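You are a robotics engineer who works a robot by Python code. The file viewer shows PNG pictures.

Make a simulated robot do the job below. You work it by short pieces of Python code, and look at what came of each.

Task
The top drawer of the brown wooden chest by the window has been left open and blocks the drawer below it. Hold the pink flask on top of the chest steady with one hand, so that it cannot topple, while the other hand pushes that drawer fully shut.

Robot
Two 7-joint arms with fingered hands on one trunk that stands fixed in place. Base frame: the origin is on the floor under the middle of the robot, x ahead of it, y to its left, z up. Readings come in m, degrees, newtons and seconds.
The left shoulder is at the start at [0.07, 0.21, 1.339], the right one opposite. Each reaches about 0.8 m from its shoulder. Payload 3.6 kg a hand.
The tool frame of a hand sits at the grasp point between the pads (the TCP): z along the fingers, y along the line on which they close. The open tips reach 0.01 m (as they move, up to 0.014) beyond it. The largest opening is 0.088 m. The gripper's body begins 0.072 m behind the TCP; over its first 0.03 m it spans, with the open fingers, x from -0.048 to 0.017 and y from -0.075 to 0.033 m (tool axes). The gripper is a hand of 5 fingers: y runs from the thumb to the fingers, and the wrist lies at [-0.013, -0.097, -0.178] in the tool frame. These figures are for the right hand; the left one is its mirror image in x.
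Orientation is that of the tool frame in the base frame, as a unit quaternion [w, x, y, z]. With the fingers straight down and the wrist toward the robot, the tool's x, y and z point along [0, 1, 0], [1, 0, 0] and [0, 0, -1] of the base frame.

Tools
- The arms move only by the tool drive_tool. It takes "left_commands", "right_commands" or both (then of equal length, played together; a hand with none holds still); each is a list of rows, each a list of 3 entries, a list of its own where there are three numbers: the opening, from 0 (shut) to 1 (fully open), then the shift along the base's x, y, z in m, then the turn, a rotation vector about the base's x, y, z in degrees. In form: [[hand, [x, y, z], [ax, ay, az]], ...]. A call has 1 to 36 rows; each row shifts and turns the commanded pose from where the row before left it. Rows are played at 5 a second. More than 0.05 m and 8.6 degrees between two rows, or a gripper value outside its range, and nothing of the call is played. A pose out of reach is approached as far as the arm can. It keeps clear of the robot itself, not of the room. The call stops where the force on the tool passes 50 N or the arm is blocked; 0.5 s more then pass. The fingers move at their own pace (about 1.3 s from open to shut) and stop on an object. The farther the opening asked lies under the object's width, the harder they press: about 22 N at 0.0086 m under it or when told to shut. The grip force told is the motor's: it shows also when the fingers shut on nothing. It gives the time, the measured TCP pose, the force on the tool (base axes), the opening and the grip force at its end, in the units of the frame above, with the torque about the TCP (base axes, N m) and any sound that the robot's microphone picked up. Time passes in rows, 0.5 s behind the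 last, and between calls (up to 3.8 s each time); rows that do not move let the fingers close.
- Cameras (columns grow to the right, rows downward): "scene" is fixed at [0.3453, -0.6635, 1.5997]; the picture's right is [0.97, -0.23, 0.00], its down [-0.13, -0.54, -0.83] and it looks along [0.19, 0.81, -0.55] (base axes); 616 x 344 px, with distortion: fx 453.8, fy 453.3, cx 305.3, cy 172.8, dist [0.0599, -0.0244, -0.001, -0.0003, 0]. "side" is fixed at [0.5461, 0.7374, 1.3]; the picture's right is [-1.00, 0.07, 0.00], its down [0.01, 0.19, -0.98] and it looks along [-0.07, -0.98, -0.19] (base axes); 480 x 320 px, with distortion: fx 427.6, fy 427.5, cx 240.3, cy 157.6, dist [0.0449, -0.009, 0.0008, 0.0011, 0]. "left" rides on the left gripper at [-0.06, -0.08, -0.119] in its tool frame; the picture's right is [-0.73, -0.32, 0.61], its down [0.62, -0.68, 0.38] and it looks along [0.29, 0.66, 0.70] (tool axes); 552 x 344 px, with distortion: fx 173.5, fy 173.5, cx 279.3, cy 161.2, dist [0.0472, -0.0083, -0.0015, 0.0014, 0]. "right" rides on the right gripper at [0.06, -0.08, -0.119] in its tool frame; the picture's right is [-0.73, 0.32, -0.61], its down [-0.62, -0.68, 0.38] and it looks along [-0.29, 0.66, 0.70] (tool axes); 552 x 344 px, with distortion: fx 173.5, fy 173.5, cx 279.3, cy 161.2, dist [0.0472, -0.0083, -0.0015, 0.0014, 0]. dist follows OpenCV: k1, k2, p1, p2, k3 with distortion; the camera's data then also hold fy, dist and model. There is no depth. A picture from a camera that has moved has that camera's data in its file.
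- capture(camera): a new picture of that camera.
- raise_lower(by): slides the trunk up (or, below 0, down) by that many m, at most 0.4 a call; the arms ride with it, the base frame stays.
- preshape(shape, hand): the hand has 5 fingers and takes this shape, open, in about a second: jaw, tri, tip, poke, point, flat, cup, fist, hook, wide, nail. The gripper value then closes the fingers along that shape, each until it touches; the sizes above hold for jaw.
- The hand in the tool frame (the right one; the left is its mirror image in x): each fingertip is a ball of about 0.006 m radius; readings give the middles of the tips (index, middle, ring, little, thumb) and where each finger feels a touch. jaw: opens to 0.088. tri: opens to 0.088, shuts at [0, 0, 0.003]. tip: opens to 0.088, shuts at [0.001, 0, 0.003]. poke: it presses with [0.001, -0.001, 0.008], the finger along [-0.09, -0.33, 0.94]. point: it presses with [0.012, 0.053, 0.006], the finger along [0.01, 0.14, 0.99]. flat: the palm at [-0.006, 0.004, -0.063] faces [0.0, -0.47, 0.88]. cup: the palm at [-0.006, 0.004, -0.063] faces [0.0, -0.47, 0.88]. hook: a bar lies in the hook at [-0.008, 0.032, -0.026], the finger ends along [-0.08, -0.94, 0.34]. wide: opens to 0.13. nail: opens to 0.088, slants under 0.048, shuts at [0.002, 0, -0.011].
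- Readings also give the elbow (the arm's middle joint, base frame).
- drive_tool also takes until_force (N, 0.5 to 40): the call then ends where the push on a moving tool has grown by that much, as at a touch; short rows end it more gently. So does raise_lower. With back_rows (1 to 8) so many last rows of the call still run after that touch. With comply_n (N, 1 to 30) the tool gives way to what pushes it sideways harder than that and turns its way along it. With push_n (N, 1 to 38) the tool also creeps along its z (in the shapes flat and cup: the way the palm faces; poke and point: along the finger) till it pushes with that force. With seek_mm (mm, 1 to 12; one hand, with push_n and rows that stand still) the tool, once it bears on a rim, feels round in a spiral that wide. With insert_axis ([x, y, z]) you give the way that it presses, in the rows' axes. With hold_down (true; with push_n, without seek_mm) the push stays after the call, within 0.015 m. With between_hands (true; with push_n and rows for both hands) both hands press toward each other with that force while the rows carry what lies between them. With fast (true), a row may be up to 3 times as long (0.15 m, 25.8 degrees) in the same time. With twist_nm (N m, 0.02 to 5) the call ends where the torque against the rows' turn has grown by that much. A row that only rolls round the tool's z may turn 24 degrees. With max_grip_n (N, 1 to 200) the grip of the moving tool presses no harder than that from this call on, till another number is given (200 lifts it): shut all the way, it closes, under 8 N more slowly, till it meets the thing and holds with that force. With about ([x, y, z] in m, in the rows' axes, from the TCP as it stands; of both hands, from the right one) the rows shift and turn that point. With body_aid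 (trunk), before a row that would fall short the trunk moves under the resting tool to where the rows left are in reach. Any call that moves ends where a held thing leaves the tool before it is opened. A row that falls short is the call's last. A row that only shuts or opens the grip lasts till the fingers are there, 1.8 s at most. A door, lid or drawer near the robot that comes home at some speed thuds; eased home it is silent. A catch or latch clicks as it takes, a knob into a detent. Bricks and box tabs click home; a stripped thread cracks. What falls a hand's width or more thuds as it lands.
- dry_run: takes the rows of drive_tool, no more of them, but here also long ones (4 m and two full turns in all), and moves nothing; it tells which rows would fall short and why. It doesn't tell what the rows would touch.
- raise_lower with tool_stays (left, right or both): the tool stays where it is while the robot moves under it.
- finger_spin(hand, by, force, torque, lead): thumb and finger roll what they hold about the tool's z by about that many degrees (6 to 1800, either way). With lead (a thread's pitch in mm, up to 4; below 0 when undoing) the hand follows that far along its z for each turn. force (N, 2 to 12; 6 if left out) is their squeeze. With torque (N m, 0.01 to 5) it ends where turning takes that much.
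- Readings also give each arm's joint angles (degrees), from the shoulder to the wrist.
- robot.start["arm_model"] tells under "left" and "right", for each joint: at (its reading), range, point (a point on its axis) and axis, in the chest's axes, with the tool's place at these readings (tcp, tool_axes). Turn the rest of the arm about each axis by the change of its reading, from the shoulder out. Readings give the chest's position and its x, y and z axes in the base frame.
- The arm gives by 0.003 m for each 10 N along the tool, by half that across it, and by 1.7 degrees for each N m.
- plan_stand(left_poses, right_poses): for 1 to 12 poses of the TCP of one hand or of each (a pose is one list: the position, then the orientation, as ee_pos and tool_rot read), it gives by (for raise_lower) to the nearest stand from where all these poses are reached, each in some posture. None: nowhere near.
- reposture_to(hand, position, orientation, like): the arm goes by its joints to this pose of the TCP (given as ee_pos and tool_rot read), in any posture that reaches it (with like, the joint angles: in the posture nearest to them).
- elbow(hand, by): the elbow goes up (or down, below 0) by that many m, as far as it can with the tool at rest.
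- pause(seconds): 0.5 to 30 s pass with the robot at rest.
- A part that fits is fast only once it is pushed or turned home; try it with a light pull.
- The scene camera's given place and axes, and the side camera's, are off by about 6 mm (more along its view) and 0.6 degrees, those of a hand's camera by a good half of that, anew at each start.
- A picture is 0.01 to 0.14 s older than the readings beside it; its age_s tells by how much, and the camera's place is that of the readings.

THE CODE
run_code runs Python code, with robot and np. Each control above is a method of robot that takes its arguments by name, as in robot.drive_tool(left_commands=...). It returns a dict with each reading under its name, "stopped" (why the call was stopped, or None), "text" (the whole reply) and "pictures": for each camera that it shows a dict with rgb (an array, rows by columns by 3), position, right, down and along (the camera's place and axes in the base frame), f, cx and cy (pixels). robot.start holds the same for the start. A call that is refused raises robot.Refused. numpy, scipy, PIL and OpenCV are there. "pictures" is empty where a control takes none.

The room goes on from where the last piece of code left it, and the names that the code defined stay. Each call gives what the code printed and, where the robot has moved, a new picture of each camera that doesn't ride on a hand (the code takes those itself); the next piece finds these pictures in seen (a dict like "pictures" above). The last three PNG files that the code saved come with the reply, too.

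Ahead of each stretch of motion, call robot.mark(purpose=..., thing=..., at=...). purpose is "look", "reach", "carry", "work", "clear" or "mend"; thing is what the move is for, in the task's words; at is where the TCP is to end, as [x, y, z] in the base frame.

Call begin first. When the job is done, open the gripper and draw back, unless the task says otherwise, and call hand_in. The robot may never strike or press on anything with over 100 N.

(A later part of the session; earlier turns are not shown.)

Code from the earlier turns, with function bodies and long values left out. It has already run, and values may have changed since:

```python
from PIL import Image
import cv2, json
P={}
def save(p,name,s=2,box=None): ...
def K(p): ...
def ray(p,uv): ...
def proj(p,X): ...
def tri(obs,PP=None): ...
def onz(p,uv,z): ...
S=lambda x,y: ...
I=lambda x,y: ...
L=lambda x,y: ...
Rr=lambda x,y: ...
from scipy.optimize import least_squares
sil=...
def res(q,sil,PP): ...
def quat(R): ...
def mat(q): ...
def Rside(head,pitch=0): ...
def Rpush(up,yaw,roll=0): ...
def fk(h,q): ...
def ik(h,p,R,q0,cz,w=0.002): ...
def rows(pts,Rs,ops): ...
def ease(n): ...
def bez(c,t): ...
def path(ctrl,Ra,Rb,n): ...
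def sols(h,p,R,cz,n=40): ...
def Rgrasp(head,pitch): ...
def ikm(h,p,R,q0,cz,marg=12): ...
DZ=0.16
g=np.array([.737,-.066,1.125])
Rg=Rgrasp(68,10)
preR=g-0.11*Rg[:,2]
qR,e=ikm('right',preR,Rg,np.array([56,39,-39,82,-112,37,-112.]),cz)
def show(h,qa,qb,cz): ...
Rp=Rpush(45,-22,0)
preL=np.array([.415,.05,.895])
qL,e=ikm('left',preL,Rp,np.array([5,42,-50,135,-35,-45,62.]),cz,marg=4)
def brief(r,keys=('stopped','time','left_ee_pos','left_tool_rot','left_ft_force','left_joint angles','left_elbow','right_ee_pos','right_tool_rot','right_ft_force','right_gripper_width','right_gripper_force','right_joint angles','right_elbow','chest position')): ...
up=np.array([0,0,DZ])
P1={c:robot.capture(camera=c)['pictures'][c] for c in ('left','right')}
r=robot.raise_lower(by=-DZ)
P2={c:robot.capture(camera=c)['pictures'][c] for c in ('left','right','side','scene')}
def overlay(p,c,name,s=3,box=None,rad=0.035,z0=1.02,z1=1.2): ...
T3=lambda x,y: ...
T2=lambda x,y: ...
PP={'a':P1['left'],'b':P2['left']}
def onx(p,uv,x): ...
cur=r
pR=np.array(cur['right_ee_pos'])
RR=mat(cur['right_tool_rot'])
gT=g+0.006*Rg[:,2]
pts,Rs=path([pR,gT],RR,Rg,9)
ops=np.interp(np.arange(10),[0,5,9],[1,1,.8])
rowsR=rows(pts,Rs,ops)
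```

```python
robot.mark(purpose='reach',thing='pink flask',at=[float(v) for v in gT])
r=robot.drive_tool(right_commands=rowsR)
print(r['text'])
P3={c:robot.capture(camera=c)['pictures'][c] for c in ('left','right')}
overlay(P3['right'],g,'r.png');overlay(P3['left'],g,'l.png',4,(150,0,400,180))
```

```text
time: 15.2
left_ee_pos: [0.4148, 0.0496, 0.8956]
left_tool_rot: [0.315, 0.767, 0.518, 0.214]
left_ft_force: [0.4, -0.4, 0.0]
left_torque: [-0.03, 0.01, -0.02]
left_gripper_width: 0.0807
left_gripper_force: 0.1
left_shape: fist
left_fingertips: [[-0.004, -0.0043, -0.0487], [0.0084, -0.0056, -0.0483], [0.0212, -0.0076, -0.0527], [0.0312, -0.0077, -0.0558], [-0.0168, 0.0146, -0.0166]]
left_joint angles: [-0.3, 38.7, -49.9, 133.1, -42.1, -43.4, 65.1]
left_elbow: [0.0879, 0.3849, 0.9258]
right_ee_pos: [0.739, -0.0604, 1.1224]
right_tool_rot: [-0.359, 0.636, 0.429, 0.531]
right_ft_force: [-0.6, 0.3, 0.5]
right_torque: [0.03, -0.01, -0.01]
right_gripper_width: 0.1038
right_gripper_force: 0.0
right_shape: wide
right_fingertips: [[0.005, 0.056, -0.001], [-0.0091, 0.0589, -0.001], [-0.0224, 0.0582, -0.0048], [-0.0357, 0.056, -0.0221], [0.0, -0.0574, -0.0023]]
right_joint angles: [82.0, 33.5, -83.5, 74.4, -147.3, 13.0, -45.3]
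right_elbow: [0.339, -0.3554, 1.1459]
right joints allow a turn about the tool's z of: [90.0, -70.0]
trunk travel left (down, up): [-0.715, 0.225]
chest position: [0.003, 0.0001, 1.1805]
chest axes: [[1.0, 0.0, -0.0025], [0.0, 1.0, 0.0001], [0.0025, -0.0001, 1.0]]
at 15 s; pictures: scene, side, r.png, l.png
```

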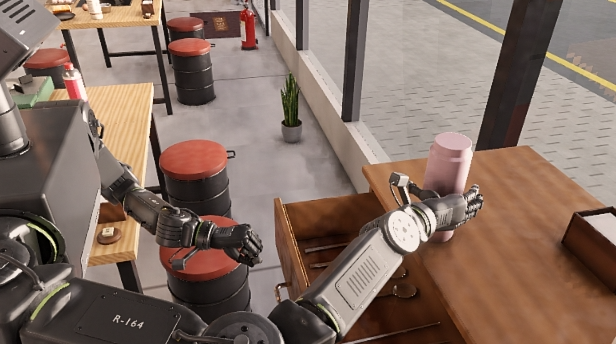

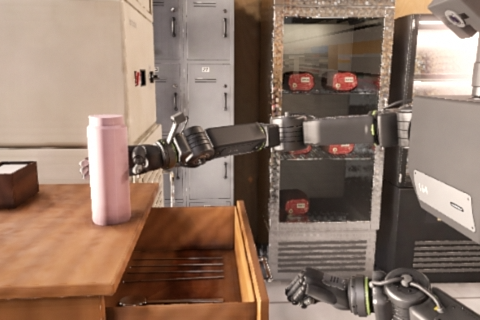

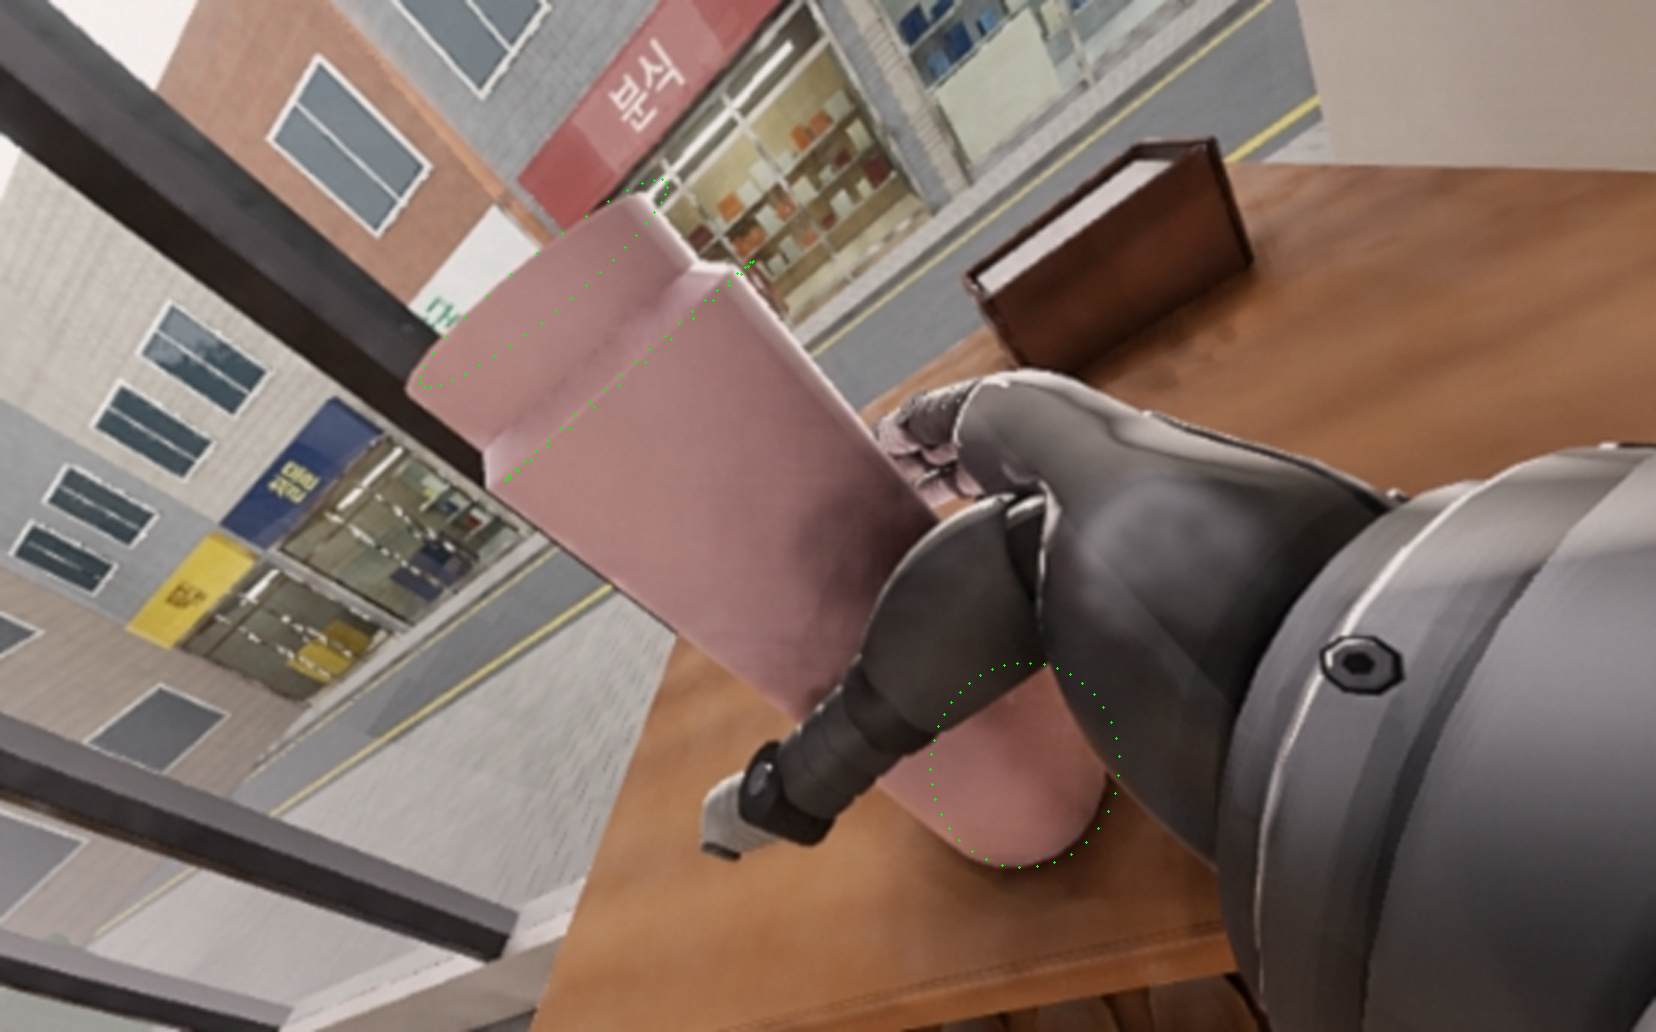

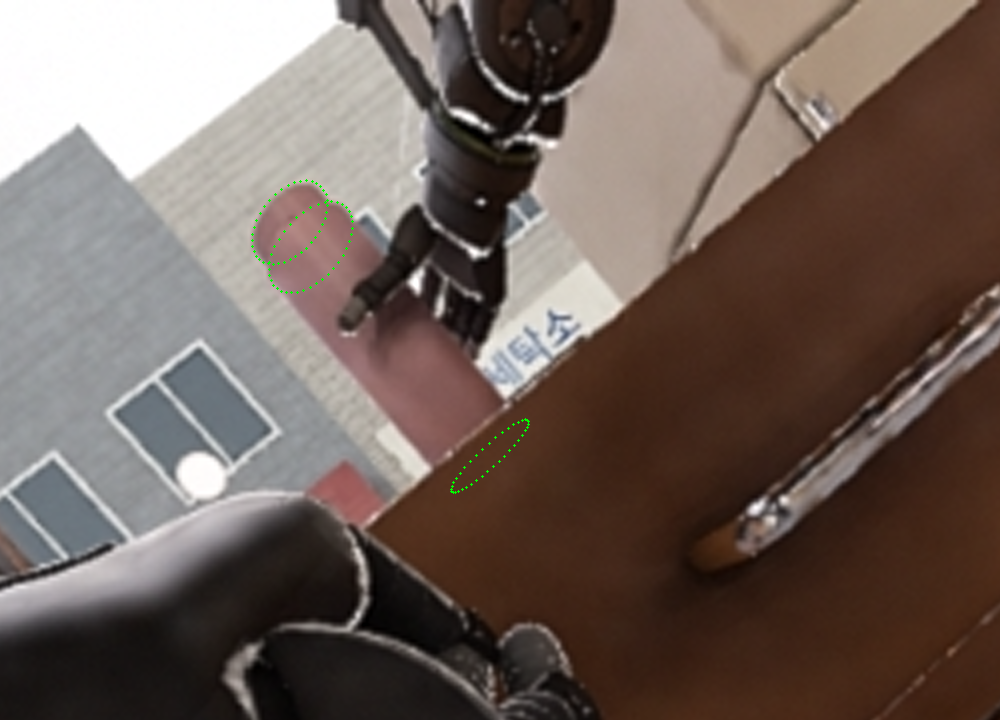

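```python
PP={'r3':P3['right'],'r2':P2['right'],'l':P['left'],'l3':P3['left']}
sil2={'r3':[T3(487,488),T3(790,715),T3(745,280),T3(930,510),T3(885,793)],
      'r2':[T3(447,625),T3(730,798),T3(608,484),T3(845,690)],
      'l':sil['left']}
s=least_squares(res,[.736,-.066,.035],args=(sil2,PP));print(s.x,np.round(s.fun,4))
c=np.r_[s.x[:2],1.122];Rn=mat(r['right_tool_rot'])
print('flask axis in tool frame',Rn.T@(c-np.array(r['right_ee_pos']))*1000)
save(robot.capture(camera='side')['pictures']['side'],'si.png',8,(60,100,200,240))
```

```text
[ 0.735 -0.064  0.035] [ 0.001 -0.    -0.001 -0.001  0.    -0.    -0.001  0.001 -0.    -0.001  0.002  0.001  0.001]
flask axis in tool frame [-1.242 -2.4   -4.611]
at 15 s; pictures: si.png
```

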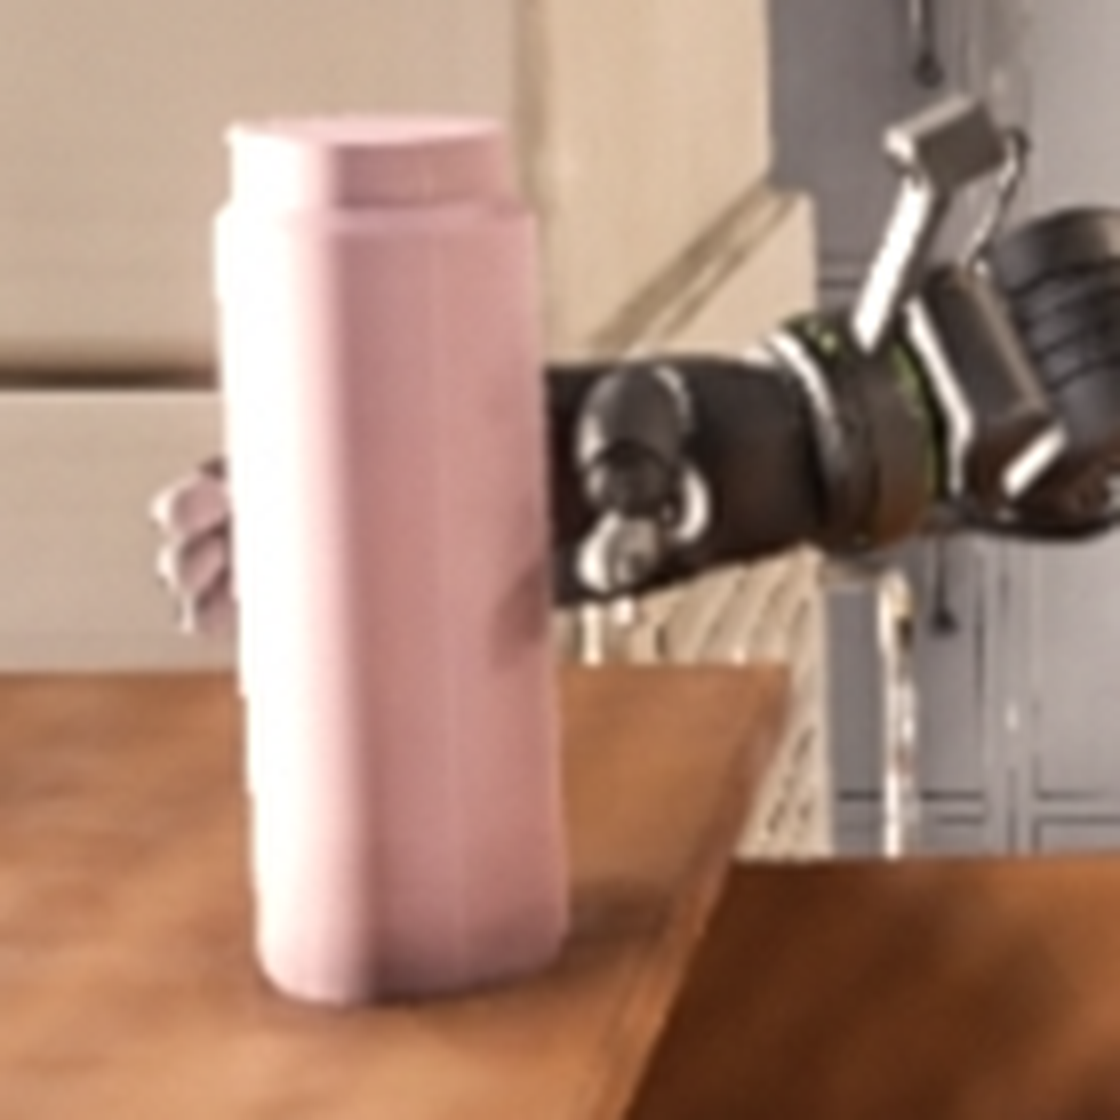

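```python
ps=robot.capture(camera='side')['pictures']['side']
tips=np.array(r['right_ee_pos'])+np.array(r['right_fingertips'])@Rn.T
im=cv2.resize(np.asarray(ps['rgb']).astype(np.uint8)[100:240,60:200],None,fx=8,fy=8,interpolation=cv2.INTER_CUBIC)
U=(proj(ps,tips)-[60,100]+.5)*8;print(U)
for u in U: cv2.circle(im,tuple(int(v) for v in u),26,(0,255,0),1)
for z in (1.02,1.122,1.2):
    a=np.linspace(0,2*np.pi,60);X=np.stack([c[0]+.035*np.cos(a),c[1]+.035*np.sin(a),a*0+z],1)
    V=(proj(ps,X)-[60,100]+.5)*8;print(z,V[:,0].min(),V[:,0].max())
    for u in V: cv2.circle(im,tuple(int(v) for v in u),2,(0,0,255),-1)
Image.fromarray(im).save('si.png')
p=P3['right'];im=cv2.resize(np.asarray(p['rgb']).astype(np.uint8),None,fx=3,fy=3,interpolation=cv2.INTER_CUBIC)
for X,u in zip(tips,(proj(p,tips)+.5)*3): cv2.circle(im,tuple(int(v) for v in u),int(3*173.5*.006/((X-p['position'])@p['along'])),(0,255,0),1)
Image.fromarray(im).crop((600,300,1200,950)).resize((1200,1300)).save('r.png')
```

```text
[[164.463 533.322]
 [165.242 587.154]
 [188.042 631.951]
 [249.658 653.954]
 [591.879 582.283]]
1.02 259.6725787285209 566.1533455422041
1.122 231.52142472364403 545.7650226264608
1.2 208.03357297643356 528.7862476066945
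at 15 s; pictures: si.png, r.png
```

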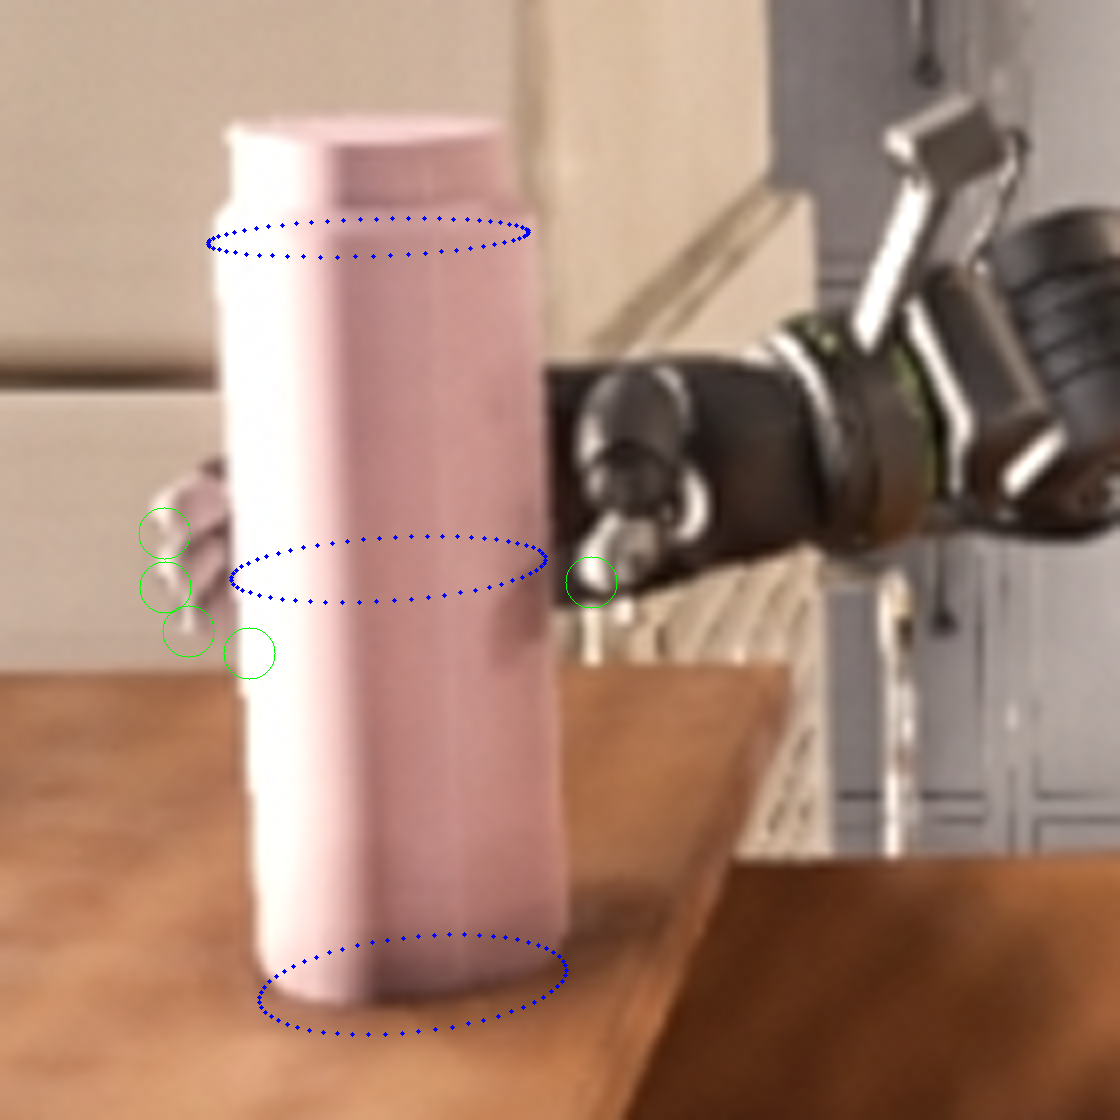

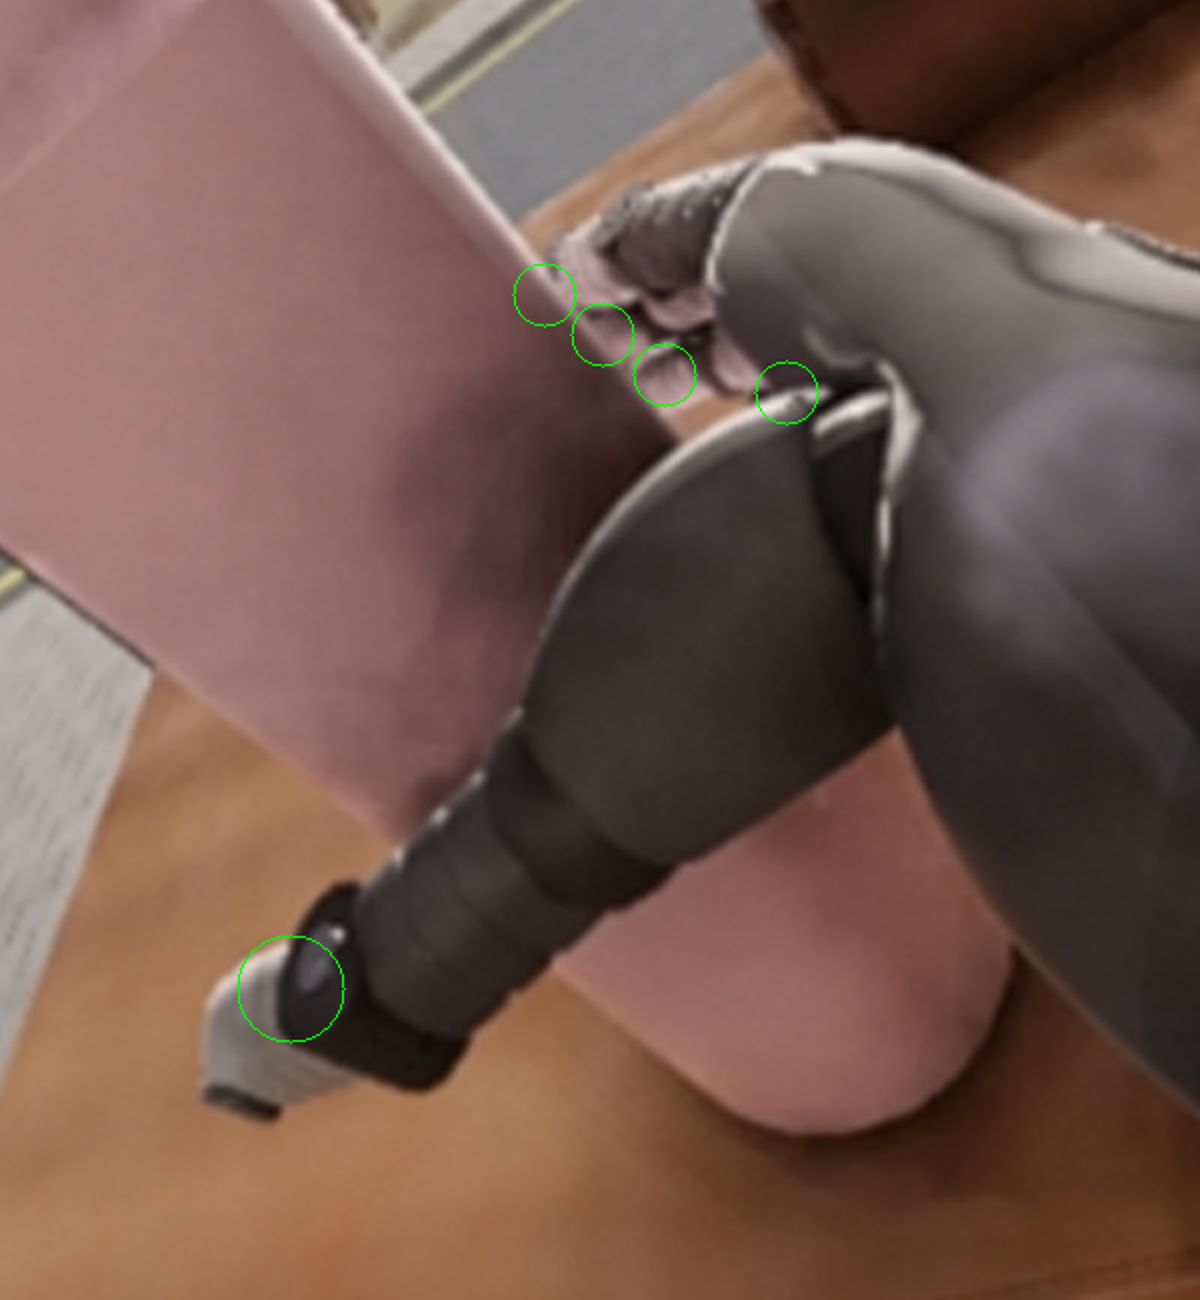

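```python
d=-0.001*Rn[:,1]
robot.mark(purpose='work',thing='pink flask',at=[float(v) for v in np.array(r['right_ee_pos'])+d])
z3=[0,0,0]
r=robot.drive_tool(right_commands=[[0.7,[float(v) for v in d],z3],[0.62,z3,z3],[0.0,z3,z3],[0.0,z3,z3]],max_grip_n=12)
print(r['text'])
P4={c:robot.capture(camera=c)['pictures'][c] for c in ('left','right','side')}
overlay(P4['right'],c,'r.png');save(P4['side'],'si.png',8,(60,100,200,240))
```

```text
time: 17.4
left_ee_pos: [0.4149, 0.0495, 0.8958]
left_tool_rot: [0.316, 0.767, 0.516, 0.213]
left_ft_force: [-0.4, 0.5, -0.3]
left_mean force: [-0.08, 0.07, 0.18]
left_torque: [-0.03, 0.0, 0.02]
left_gripper_width: 0.0807
left_gripper_force: 0.0
left_shape: fist
left_fingertips: [[-0.004, -0.0043, -0.0487], [0.0084, -0.0056, -0.0483], [0.0212, -0.0076, -0.0527], [0.0312, -0.0077, -0.0558], [-0.0168, 0.0146, -0.0166]]
left_joint angles: [-0.3, 38.7, -49.9, 133.1, -42.1, -43.4, 65.1]
left_elbow: [0.0879, 0.3849, 0.9258]
right_ee_pos: [0.7378, -0.0601, 1.1225]
right_tool_rot: [-0.36, 0.636, 0.428, 0.532]
right_ft_force: [0.4, -1.5, 1.8]
right_mean force: [0.38, -0.61, 0.73]
right_torque: [0.0, 0.05, -0.01]
right_gripper_width: 0.079
right_gripper_force: 12.0
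right_shape: wide
right_fingertips: [[0.0044, 0.0435, 0.0045], [-0.0097, 0.0408, 0.004], [-0.0233, 0.0401, -0.0008], [-0.0357, 0.0403, -0.0131], [0.0001, -0.043, 0.0028]]
right_touch: [[0.0065, 0.0338, -0.011], -, -, -, [0.0008, -0.0328, -0.0147]]
right_joint angles: [81.9, 33.5, -83.4, 74.6, -147.3, 13.2, -45.2]
right_elbow: [0.3376, -0.3571, 1.1474]
right joints allow a turn about the tool's z of: [90.0, -70.0]
trunk travel left (down, up): [-0.715, 0.225]
chest position: [0.0029, -0.0001, 1.1805]
chest axes: [[1.0, 0.0, -0.0024], [0.0, 1.0, 0.0002], [0.0024, -0.0002, 1.0]]
at 17 s; pictures: scene, side, r.png, si.png
```

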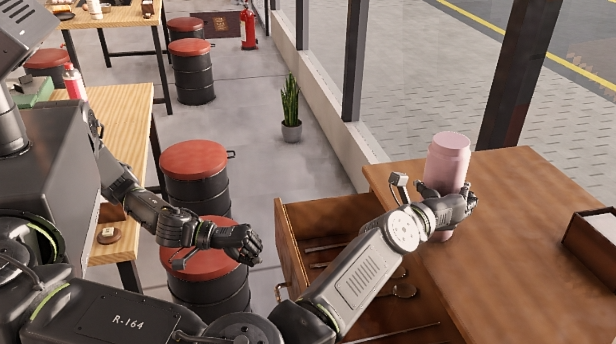

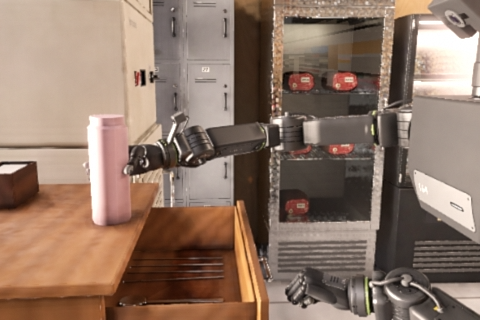

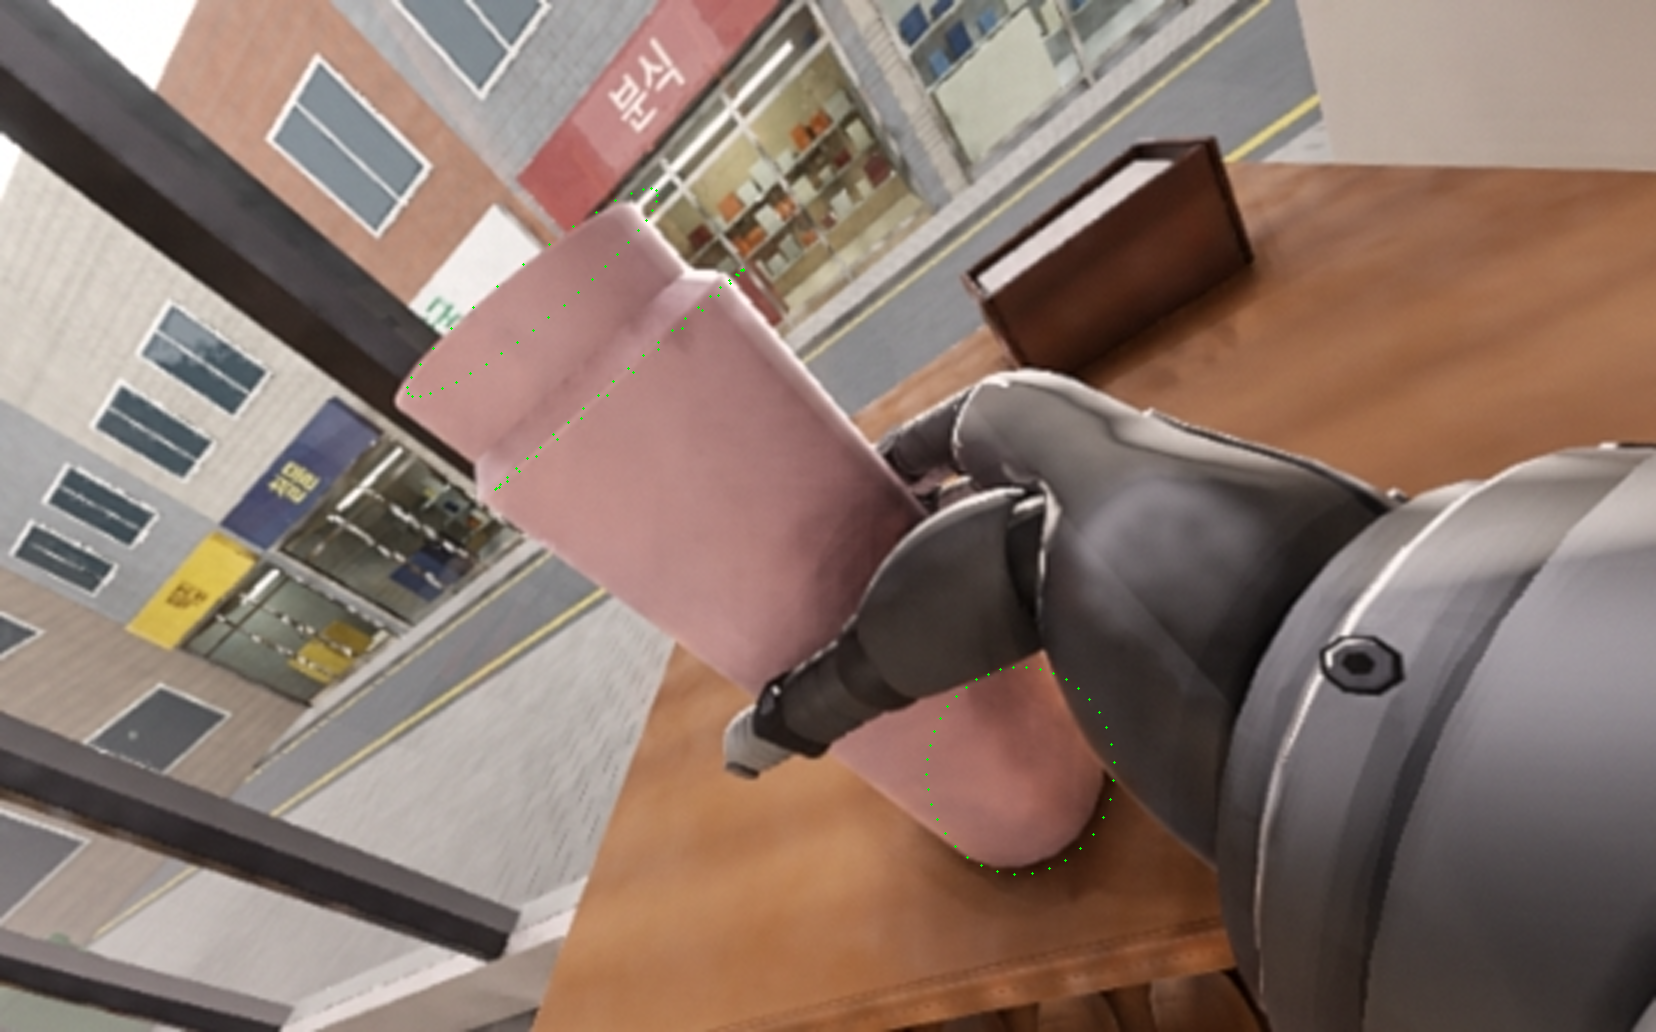

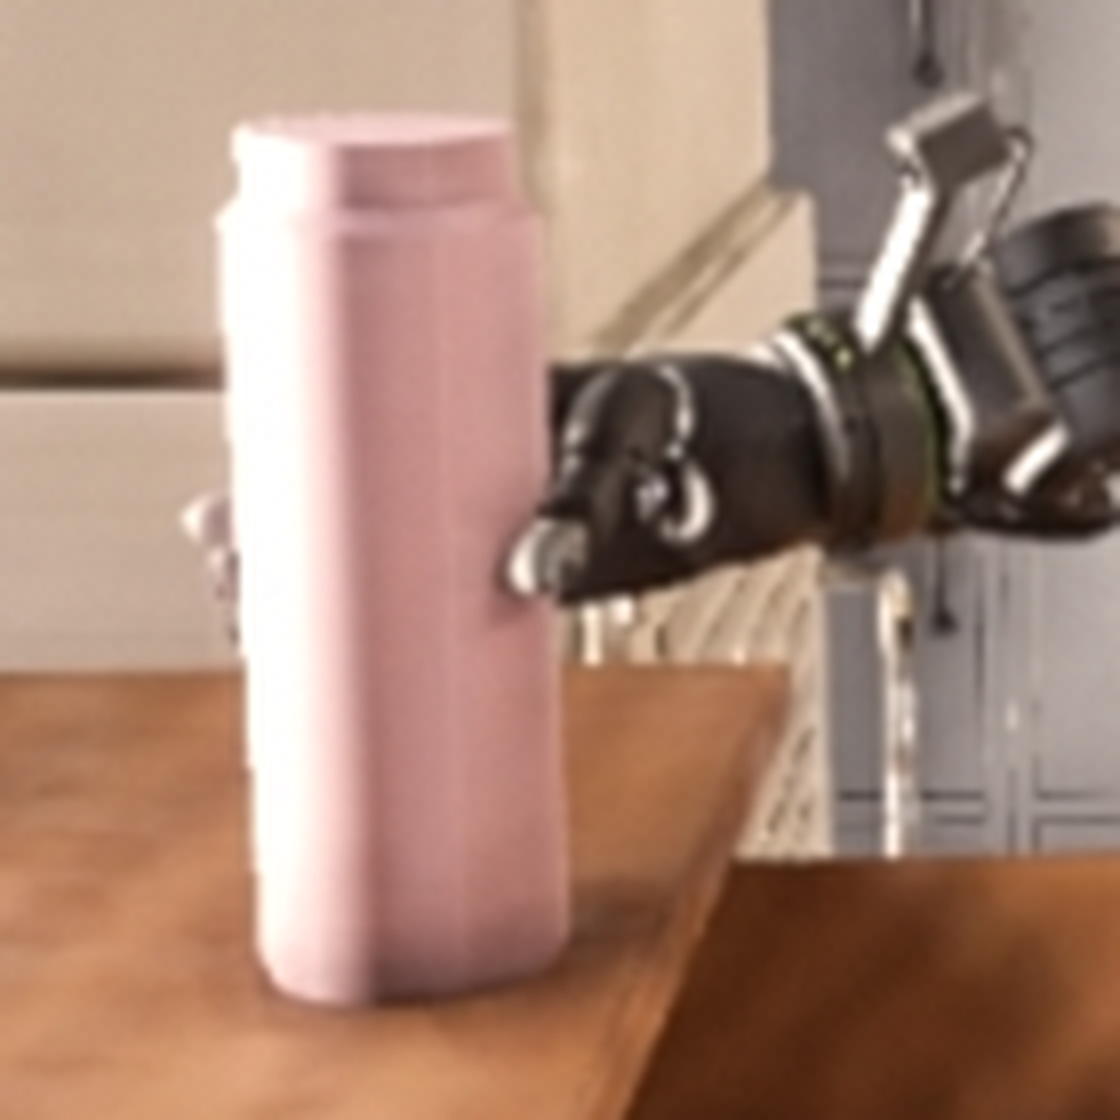

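```python
robot.mark(purpose='work',thing='top drawer',at=[0.68,0.05,0.896])
steps=[.008,.013,.012,.008,.007,.008,.009]+[.010]*15+[.007]
print(sum(steps))
r=robot.drive_tool(left_commands=[[1,[s_,0,0],z3] for s_ in steps])
print(r['text'])
P5={k:robot.capture(camera=k)['pictures'][k] for k in ('left','right','side')}
save(P5['left'],'l.png',2);save(P5['side'],'si.png',3);overlay(P5['right'],c,'r.png',2)
```

```text
0.222
time: 22.5
left_ee_pos: [0.6357, 0.0489, 0.895]
left_tool_rot: [0.316, 0.767, 0.516, 0.214]
left_ft_force: [-3.2, 0.1, -1.4]
left_torque: [-0.06, -0.04, 0.01]
left_gripper_width: 0.0807
left_gripper_force: 0.0
left_shape: fist
left_fingertips: [[-0.004, -0.0043, -0.0487], [0.0084, -0.0056, -0.0483], [0.0212, -0.0076, -0.0527], [0.0312, -0.0077, -0.0558], [-0.0168, 0.0146, -0.0166]]
left_touch: [-, [0.0104, 0.024, -0.0212], [0.0271, 0.0189, -0.0263], -, -]
left_joint angles: [32.7, 26.8, -50.4, 92.8, -19.4, -26.7, 61.2]
left_elbow: [0.2381, 0.3299, 0.9485]
right_ee_pos: [0.7376, -0.0602, 1.1224]
right_tool_rot: [-0.36, 0.636, 0.428, 0.531]
right_ft_force: [0.2, -1.4, 1.4]
right_torque: [0.01, 0.11, 0.03]
right_gripper_width: 0.0789
right_gripper_force: 12.3
right_shape: wide
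right_fingertips: [[0.0047, 0.0425, 0.0041], [-0.0097, 0.0408, 0.004], [-0.0233, 0.0401, -0.0008], [-0.0354, 0.0412, -0.0125], [0.0001, -0.043, 0.0028]]
right_touch: [[0.0059, 0.0342, -0.0119], -, -, -, [0.0012, -0.0341, -0.0137]]
right_joint angles: [82.2, 33.7, -83.6, 74.9, -147.0, 13.3, -45.2]
right_elbow: [0.3376, -0.3571, 1.1474]
left joints allow a turn about the tool's z of: [310.0, -70.0]
trunk travel left (down, up): [-0.715, 0.225]
chest position: [0.0028, -0.0007, 1.1788]
chest axes: [[1.0, 0.0, -0.0029], [0.0, 1.0, 0.0003], [0.0029, -0.0003, 1.0]]
at 22 s; pictures: scene, side, l.png, si.png, r.png
```

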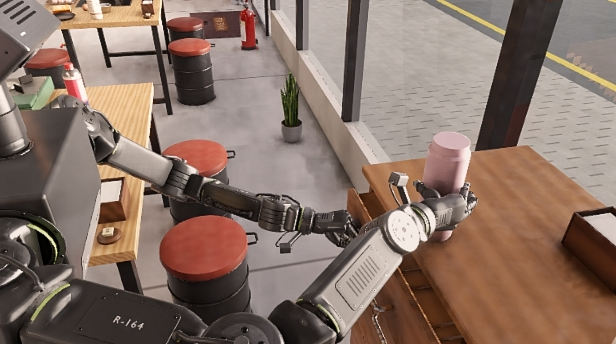

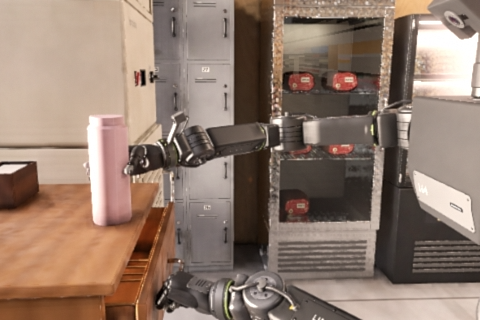

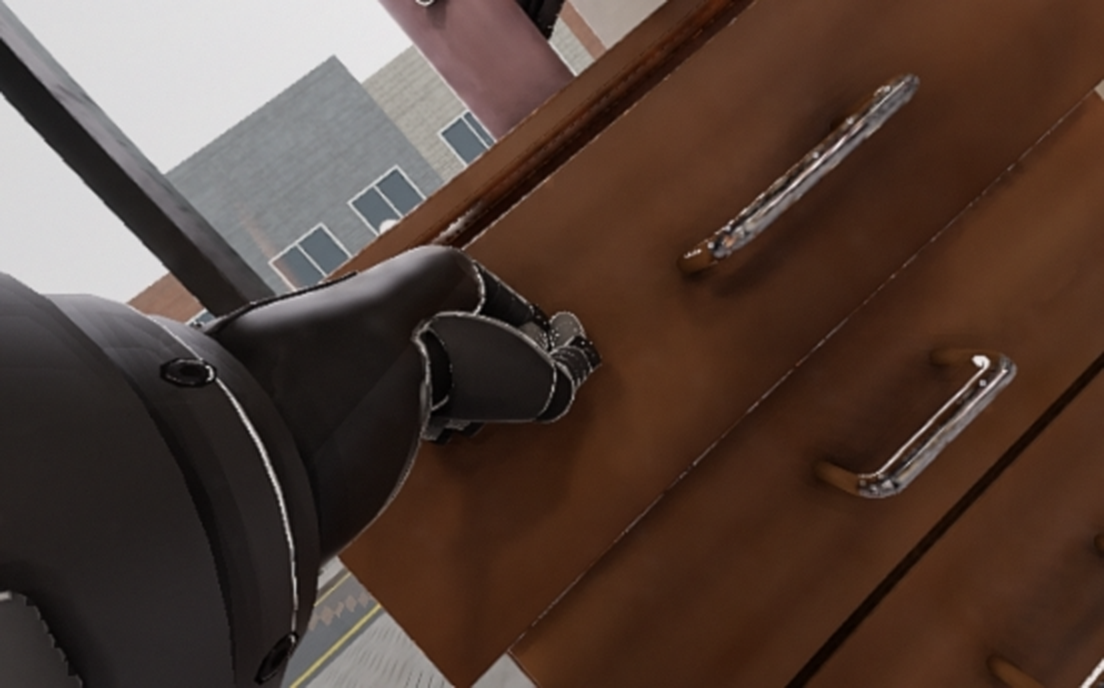

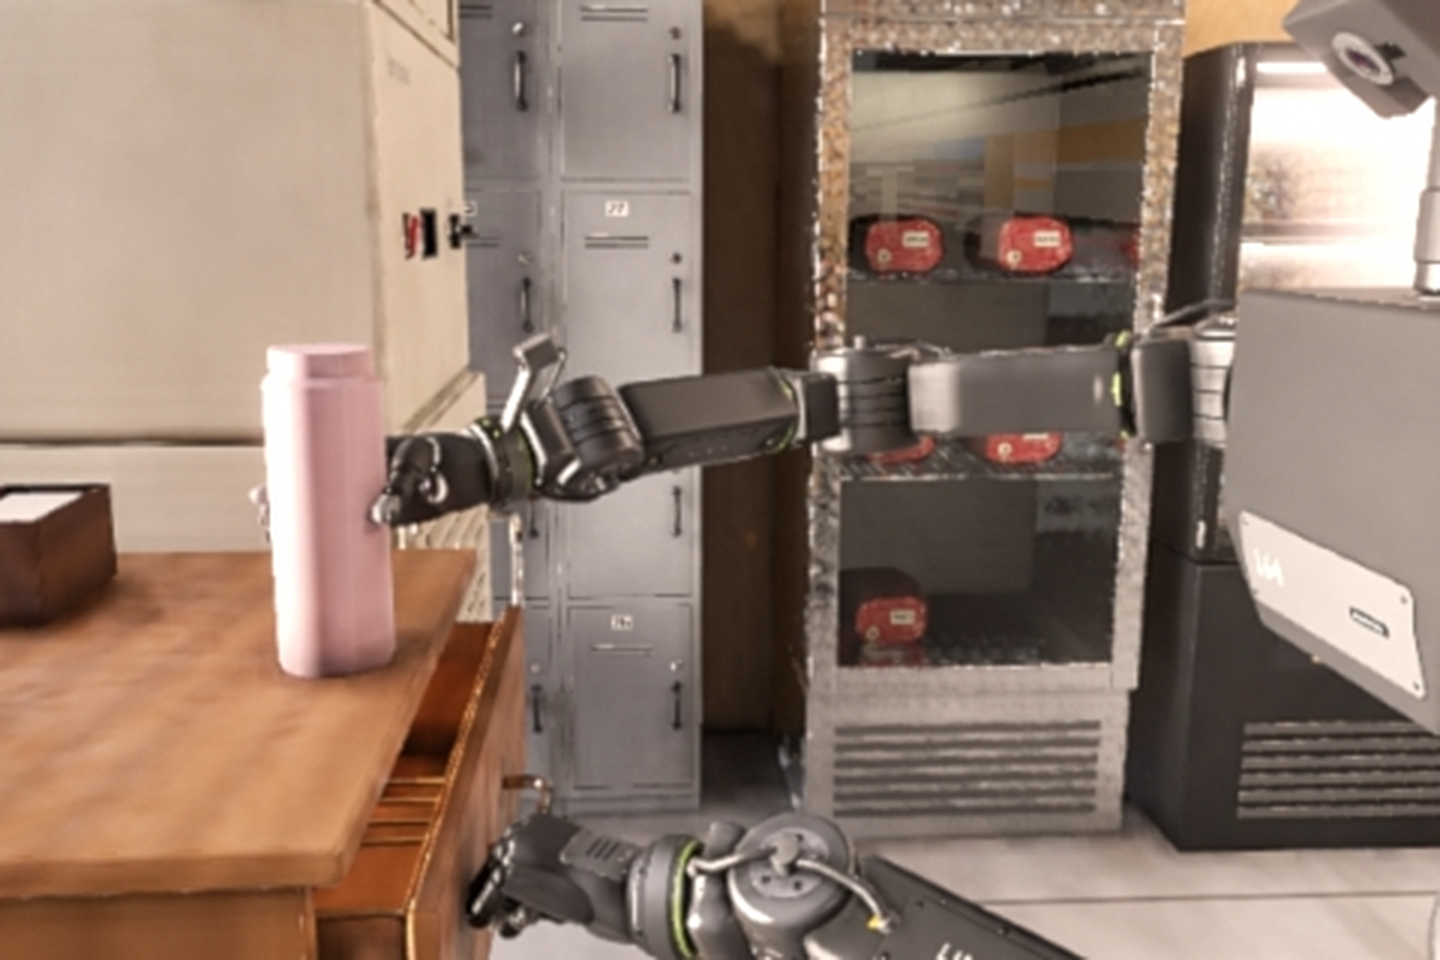

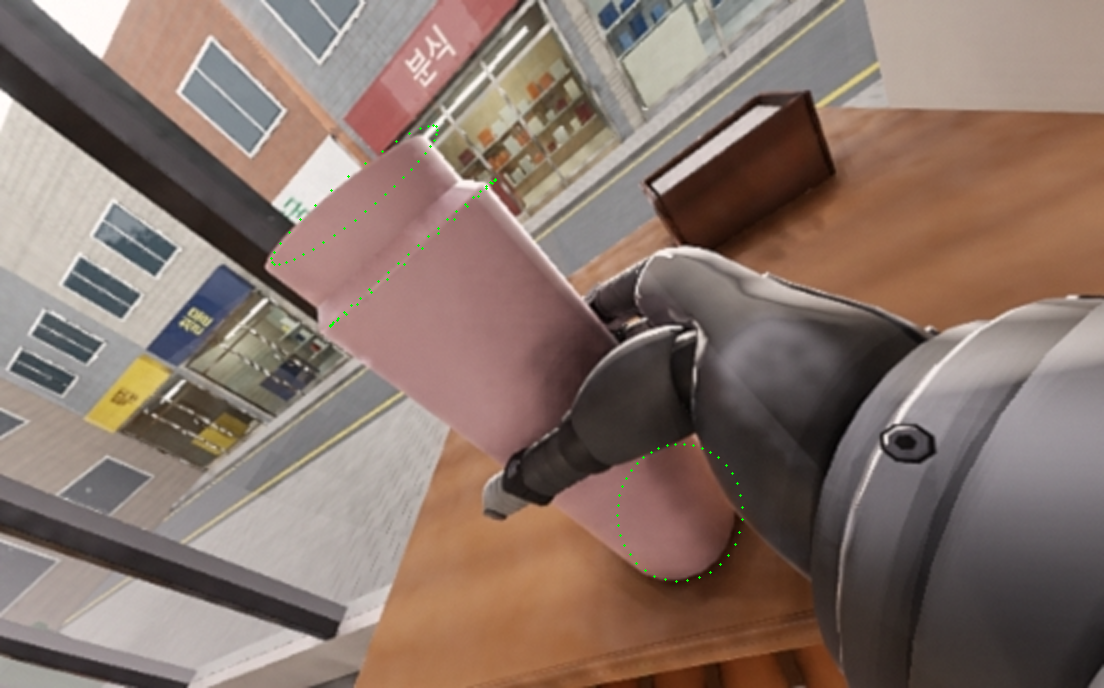

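```python
robot.mark(purpose='work',thing='top drawer',at=[0.682,0.05,0.896])
r=robot.drive_tool(left_commands=[[1,[.004,0,0],z3]]*17,until_force=12)
print(r['text'])
P6={k:robot.capture(camera=k)['pictures'][k] for k in ('left','right','side')}
save(P6['left'],'l.png',3);save(P6['side'],'si.png',8,(60,170,220,320));overlay(P6['right'],c,'r.png',2)
```

```text
time: 25.8
left_ee_pos: [0.6795, 0.0501, 0.8954]
left_tool_rot: [0.318, 0.765, 0.517, 0.217]
left_ft_force: [-7.0, -0.5, -0.5]
left_torque: [0.0, -0.23, 0.14]
left_gripper_width: 0.0807
left_gripper_force: 0.0
left_shape: fist
left_fingertips: [[-0.004, -0.0043, -0.0487], [0.0079, -0.0057, -0.0487], [0.0212, -0.0076, -0.0527], [0.0312, -0.0077, -0.0558], [-0.0168, 0.0146, -0.0166]]
left_touch: [-, [0.0113, 0.0221, -0.0219], [0.0263, 0.0182, -0.0257], -, -]
left_joint angles: [37.8, 22.2, -49.8, 80.8, -18.4, -20.6, 60.3]
left_elbow: [0.2611, 0.3042, 0.9595]
right_ee_pos: [0.7377, -0.0602, 1.1224]
right_tool_rot: [-0.36, 0.636, 0.428, 0.531]
right_ft_force: [0.0, 0.6, -0.8]
right_torque: [0.04, 0.07, 0.01]
right_gripper_width: 0.0782
right_gripper_force: 11.7
right_shape: wide
right_fingertips: [[0.0047, 0.0425, 0.0041], [-0.0097, 0.0408, 0.004], [-0.0233, 0.0401, -0.0008], [-0.0354, 0.0412, -0.0125], [-0.0003, -0.0404, 0.0034]]
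right_touch: [[0.0058, 0.0342, -0.012], -, -, -, [0.0007, -0.0343, -0.0158]]
right_joint angles: [82.1, 33.5, -83.5, 74.6, -147.1, 13.2, -45.2]
right_elbow: [0.3378, -0.3567, 1.145]
left joints allow a turn about the tool's z of: [310.0, -70.0]
trunk travel left (down, up): [-0.715, 0.225]
chest position: [0.0028, -0.0004, 1.1791]
chest axes: [[1.0, -0.0001, -0.0021], [0.0001, 1.0, 0.0004], [0.0021, -0.0004, 1.0]]
heard: thud
stopped in row 14 (left hand): the force on the tool changed by as much as was asked; the commanded pose now lies on the row's line, as far along as the tool got
at 26 s; pictures: scene, side, l.png, si.png, r.png
```

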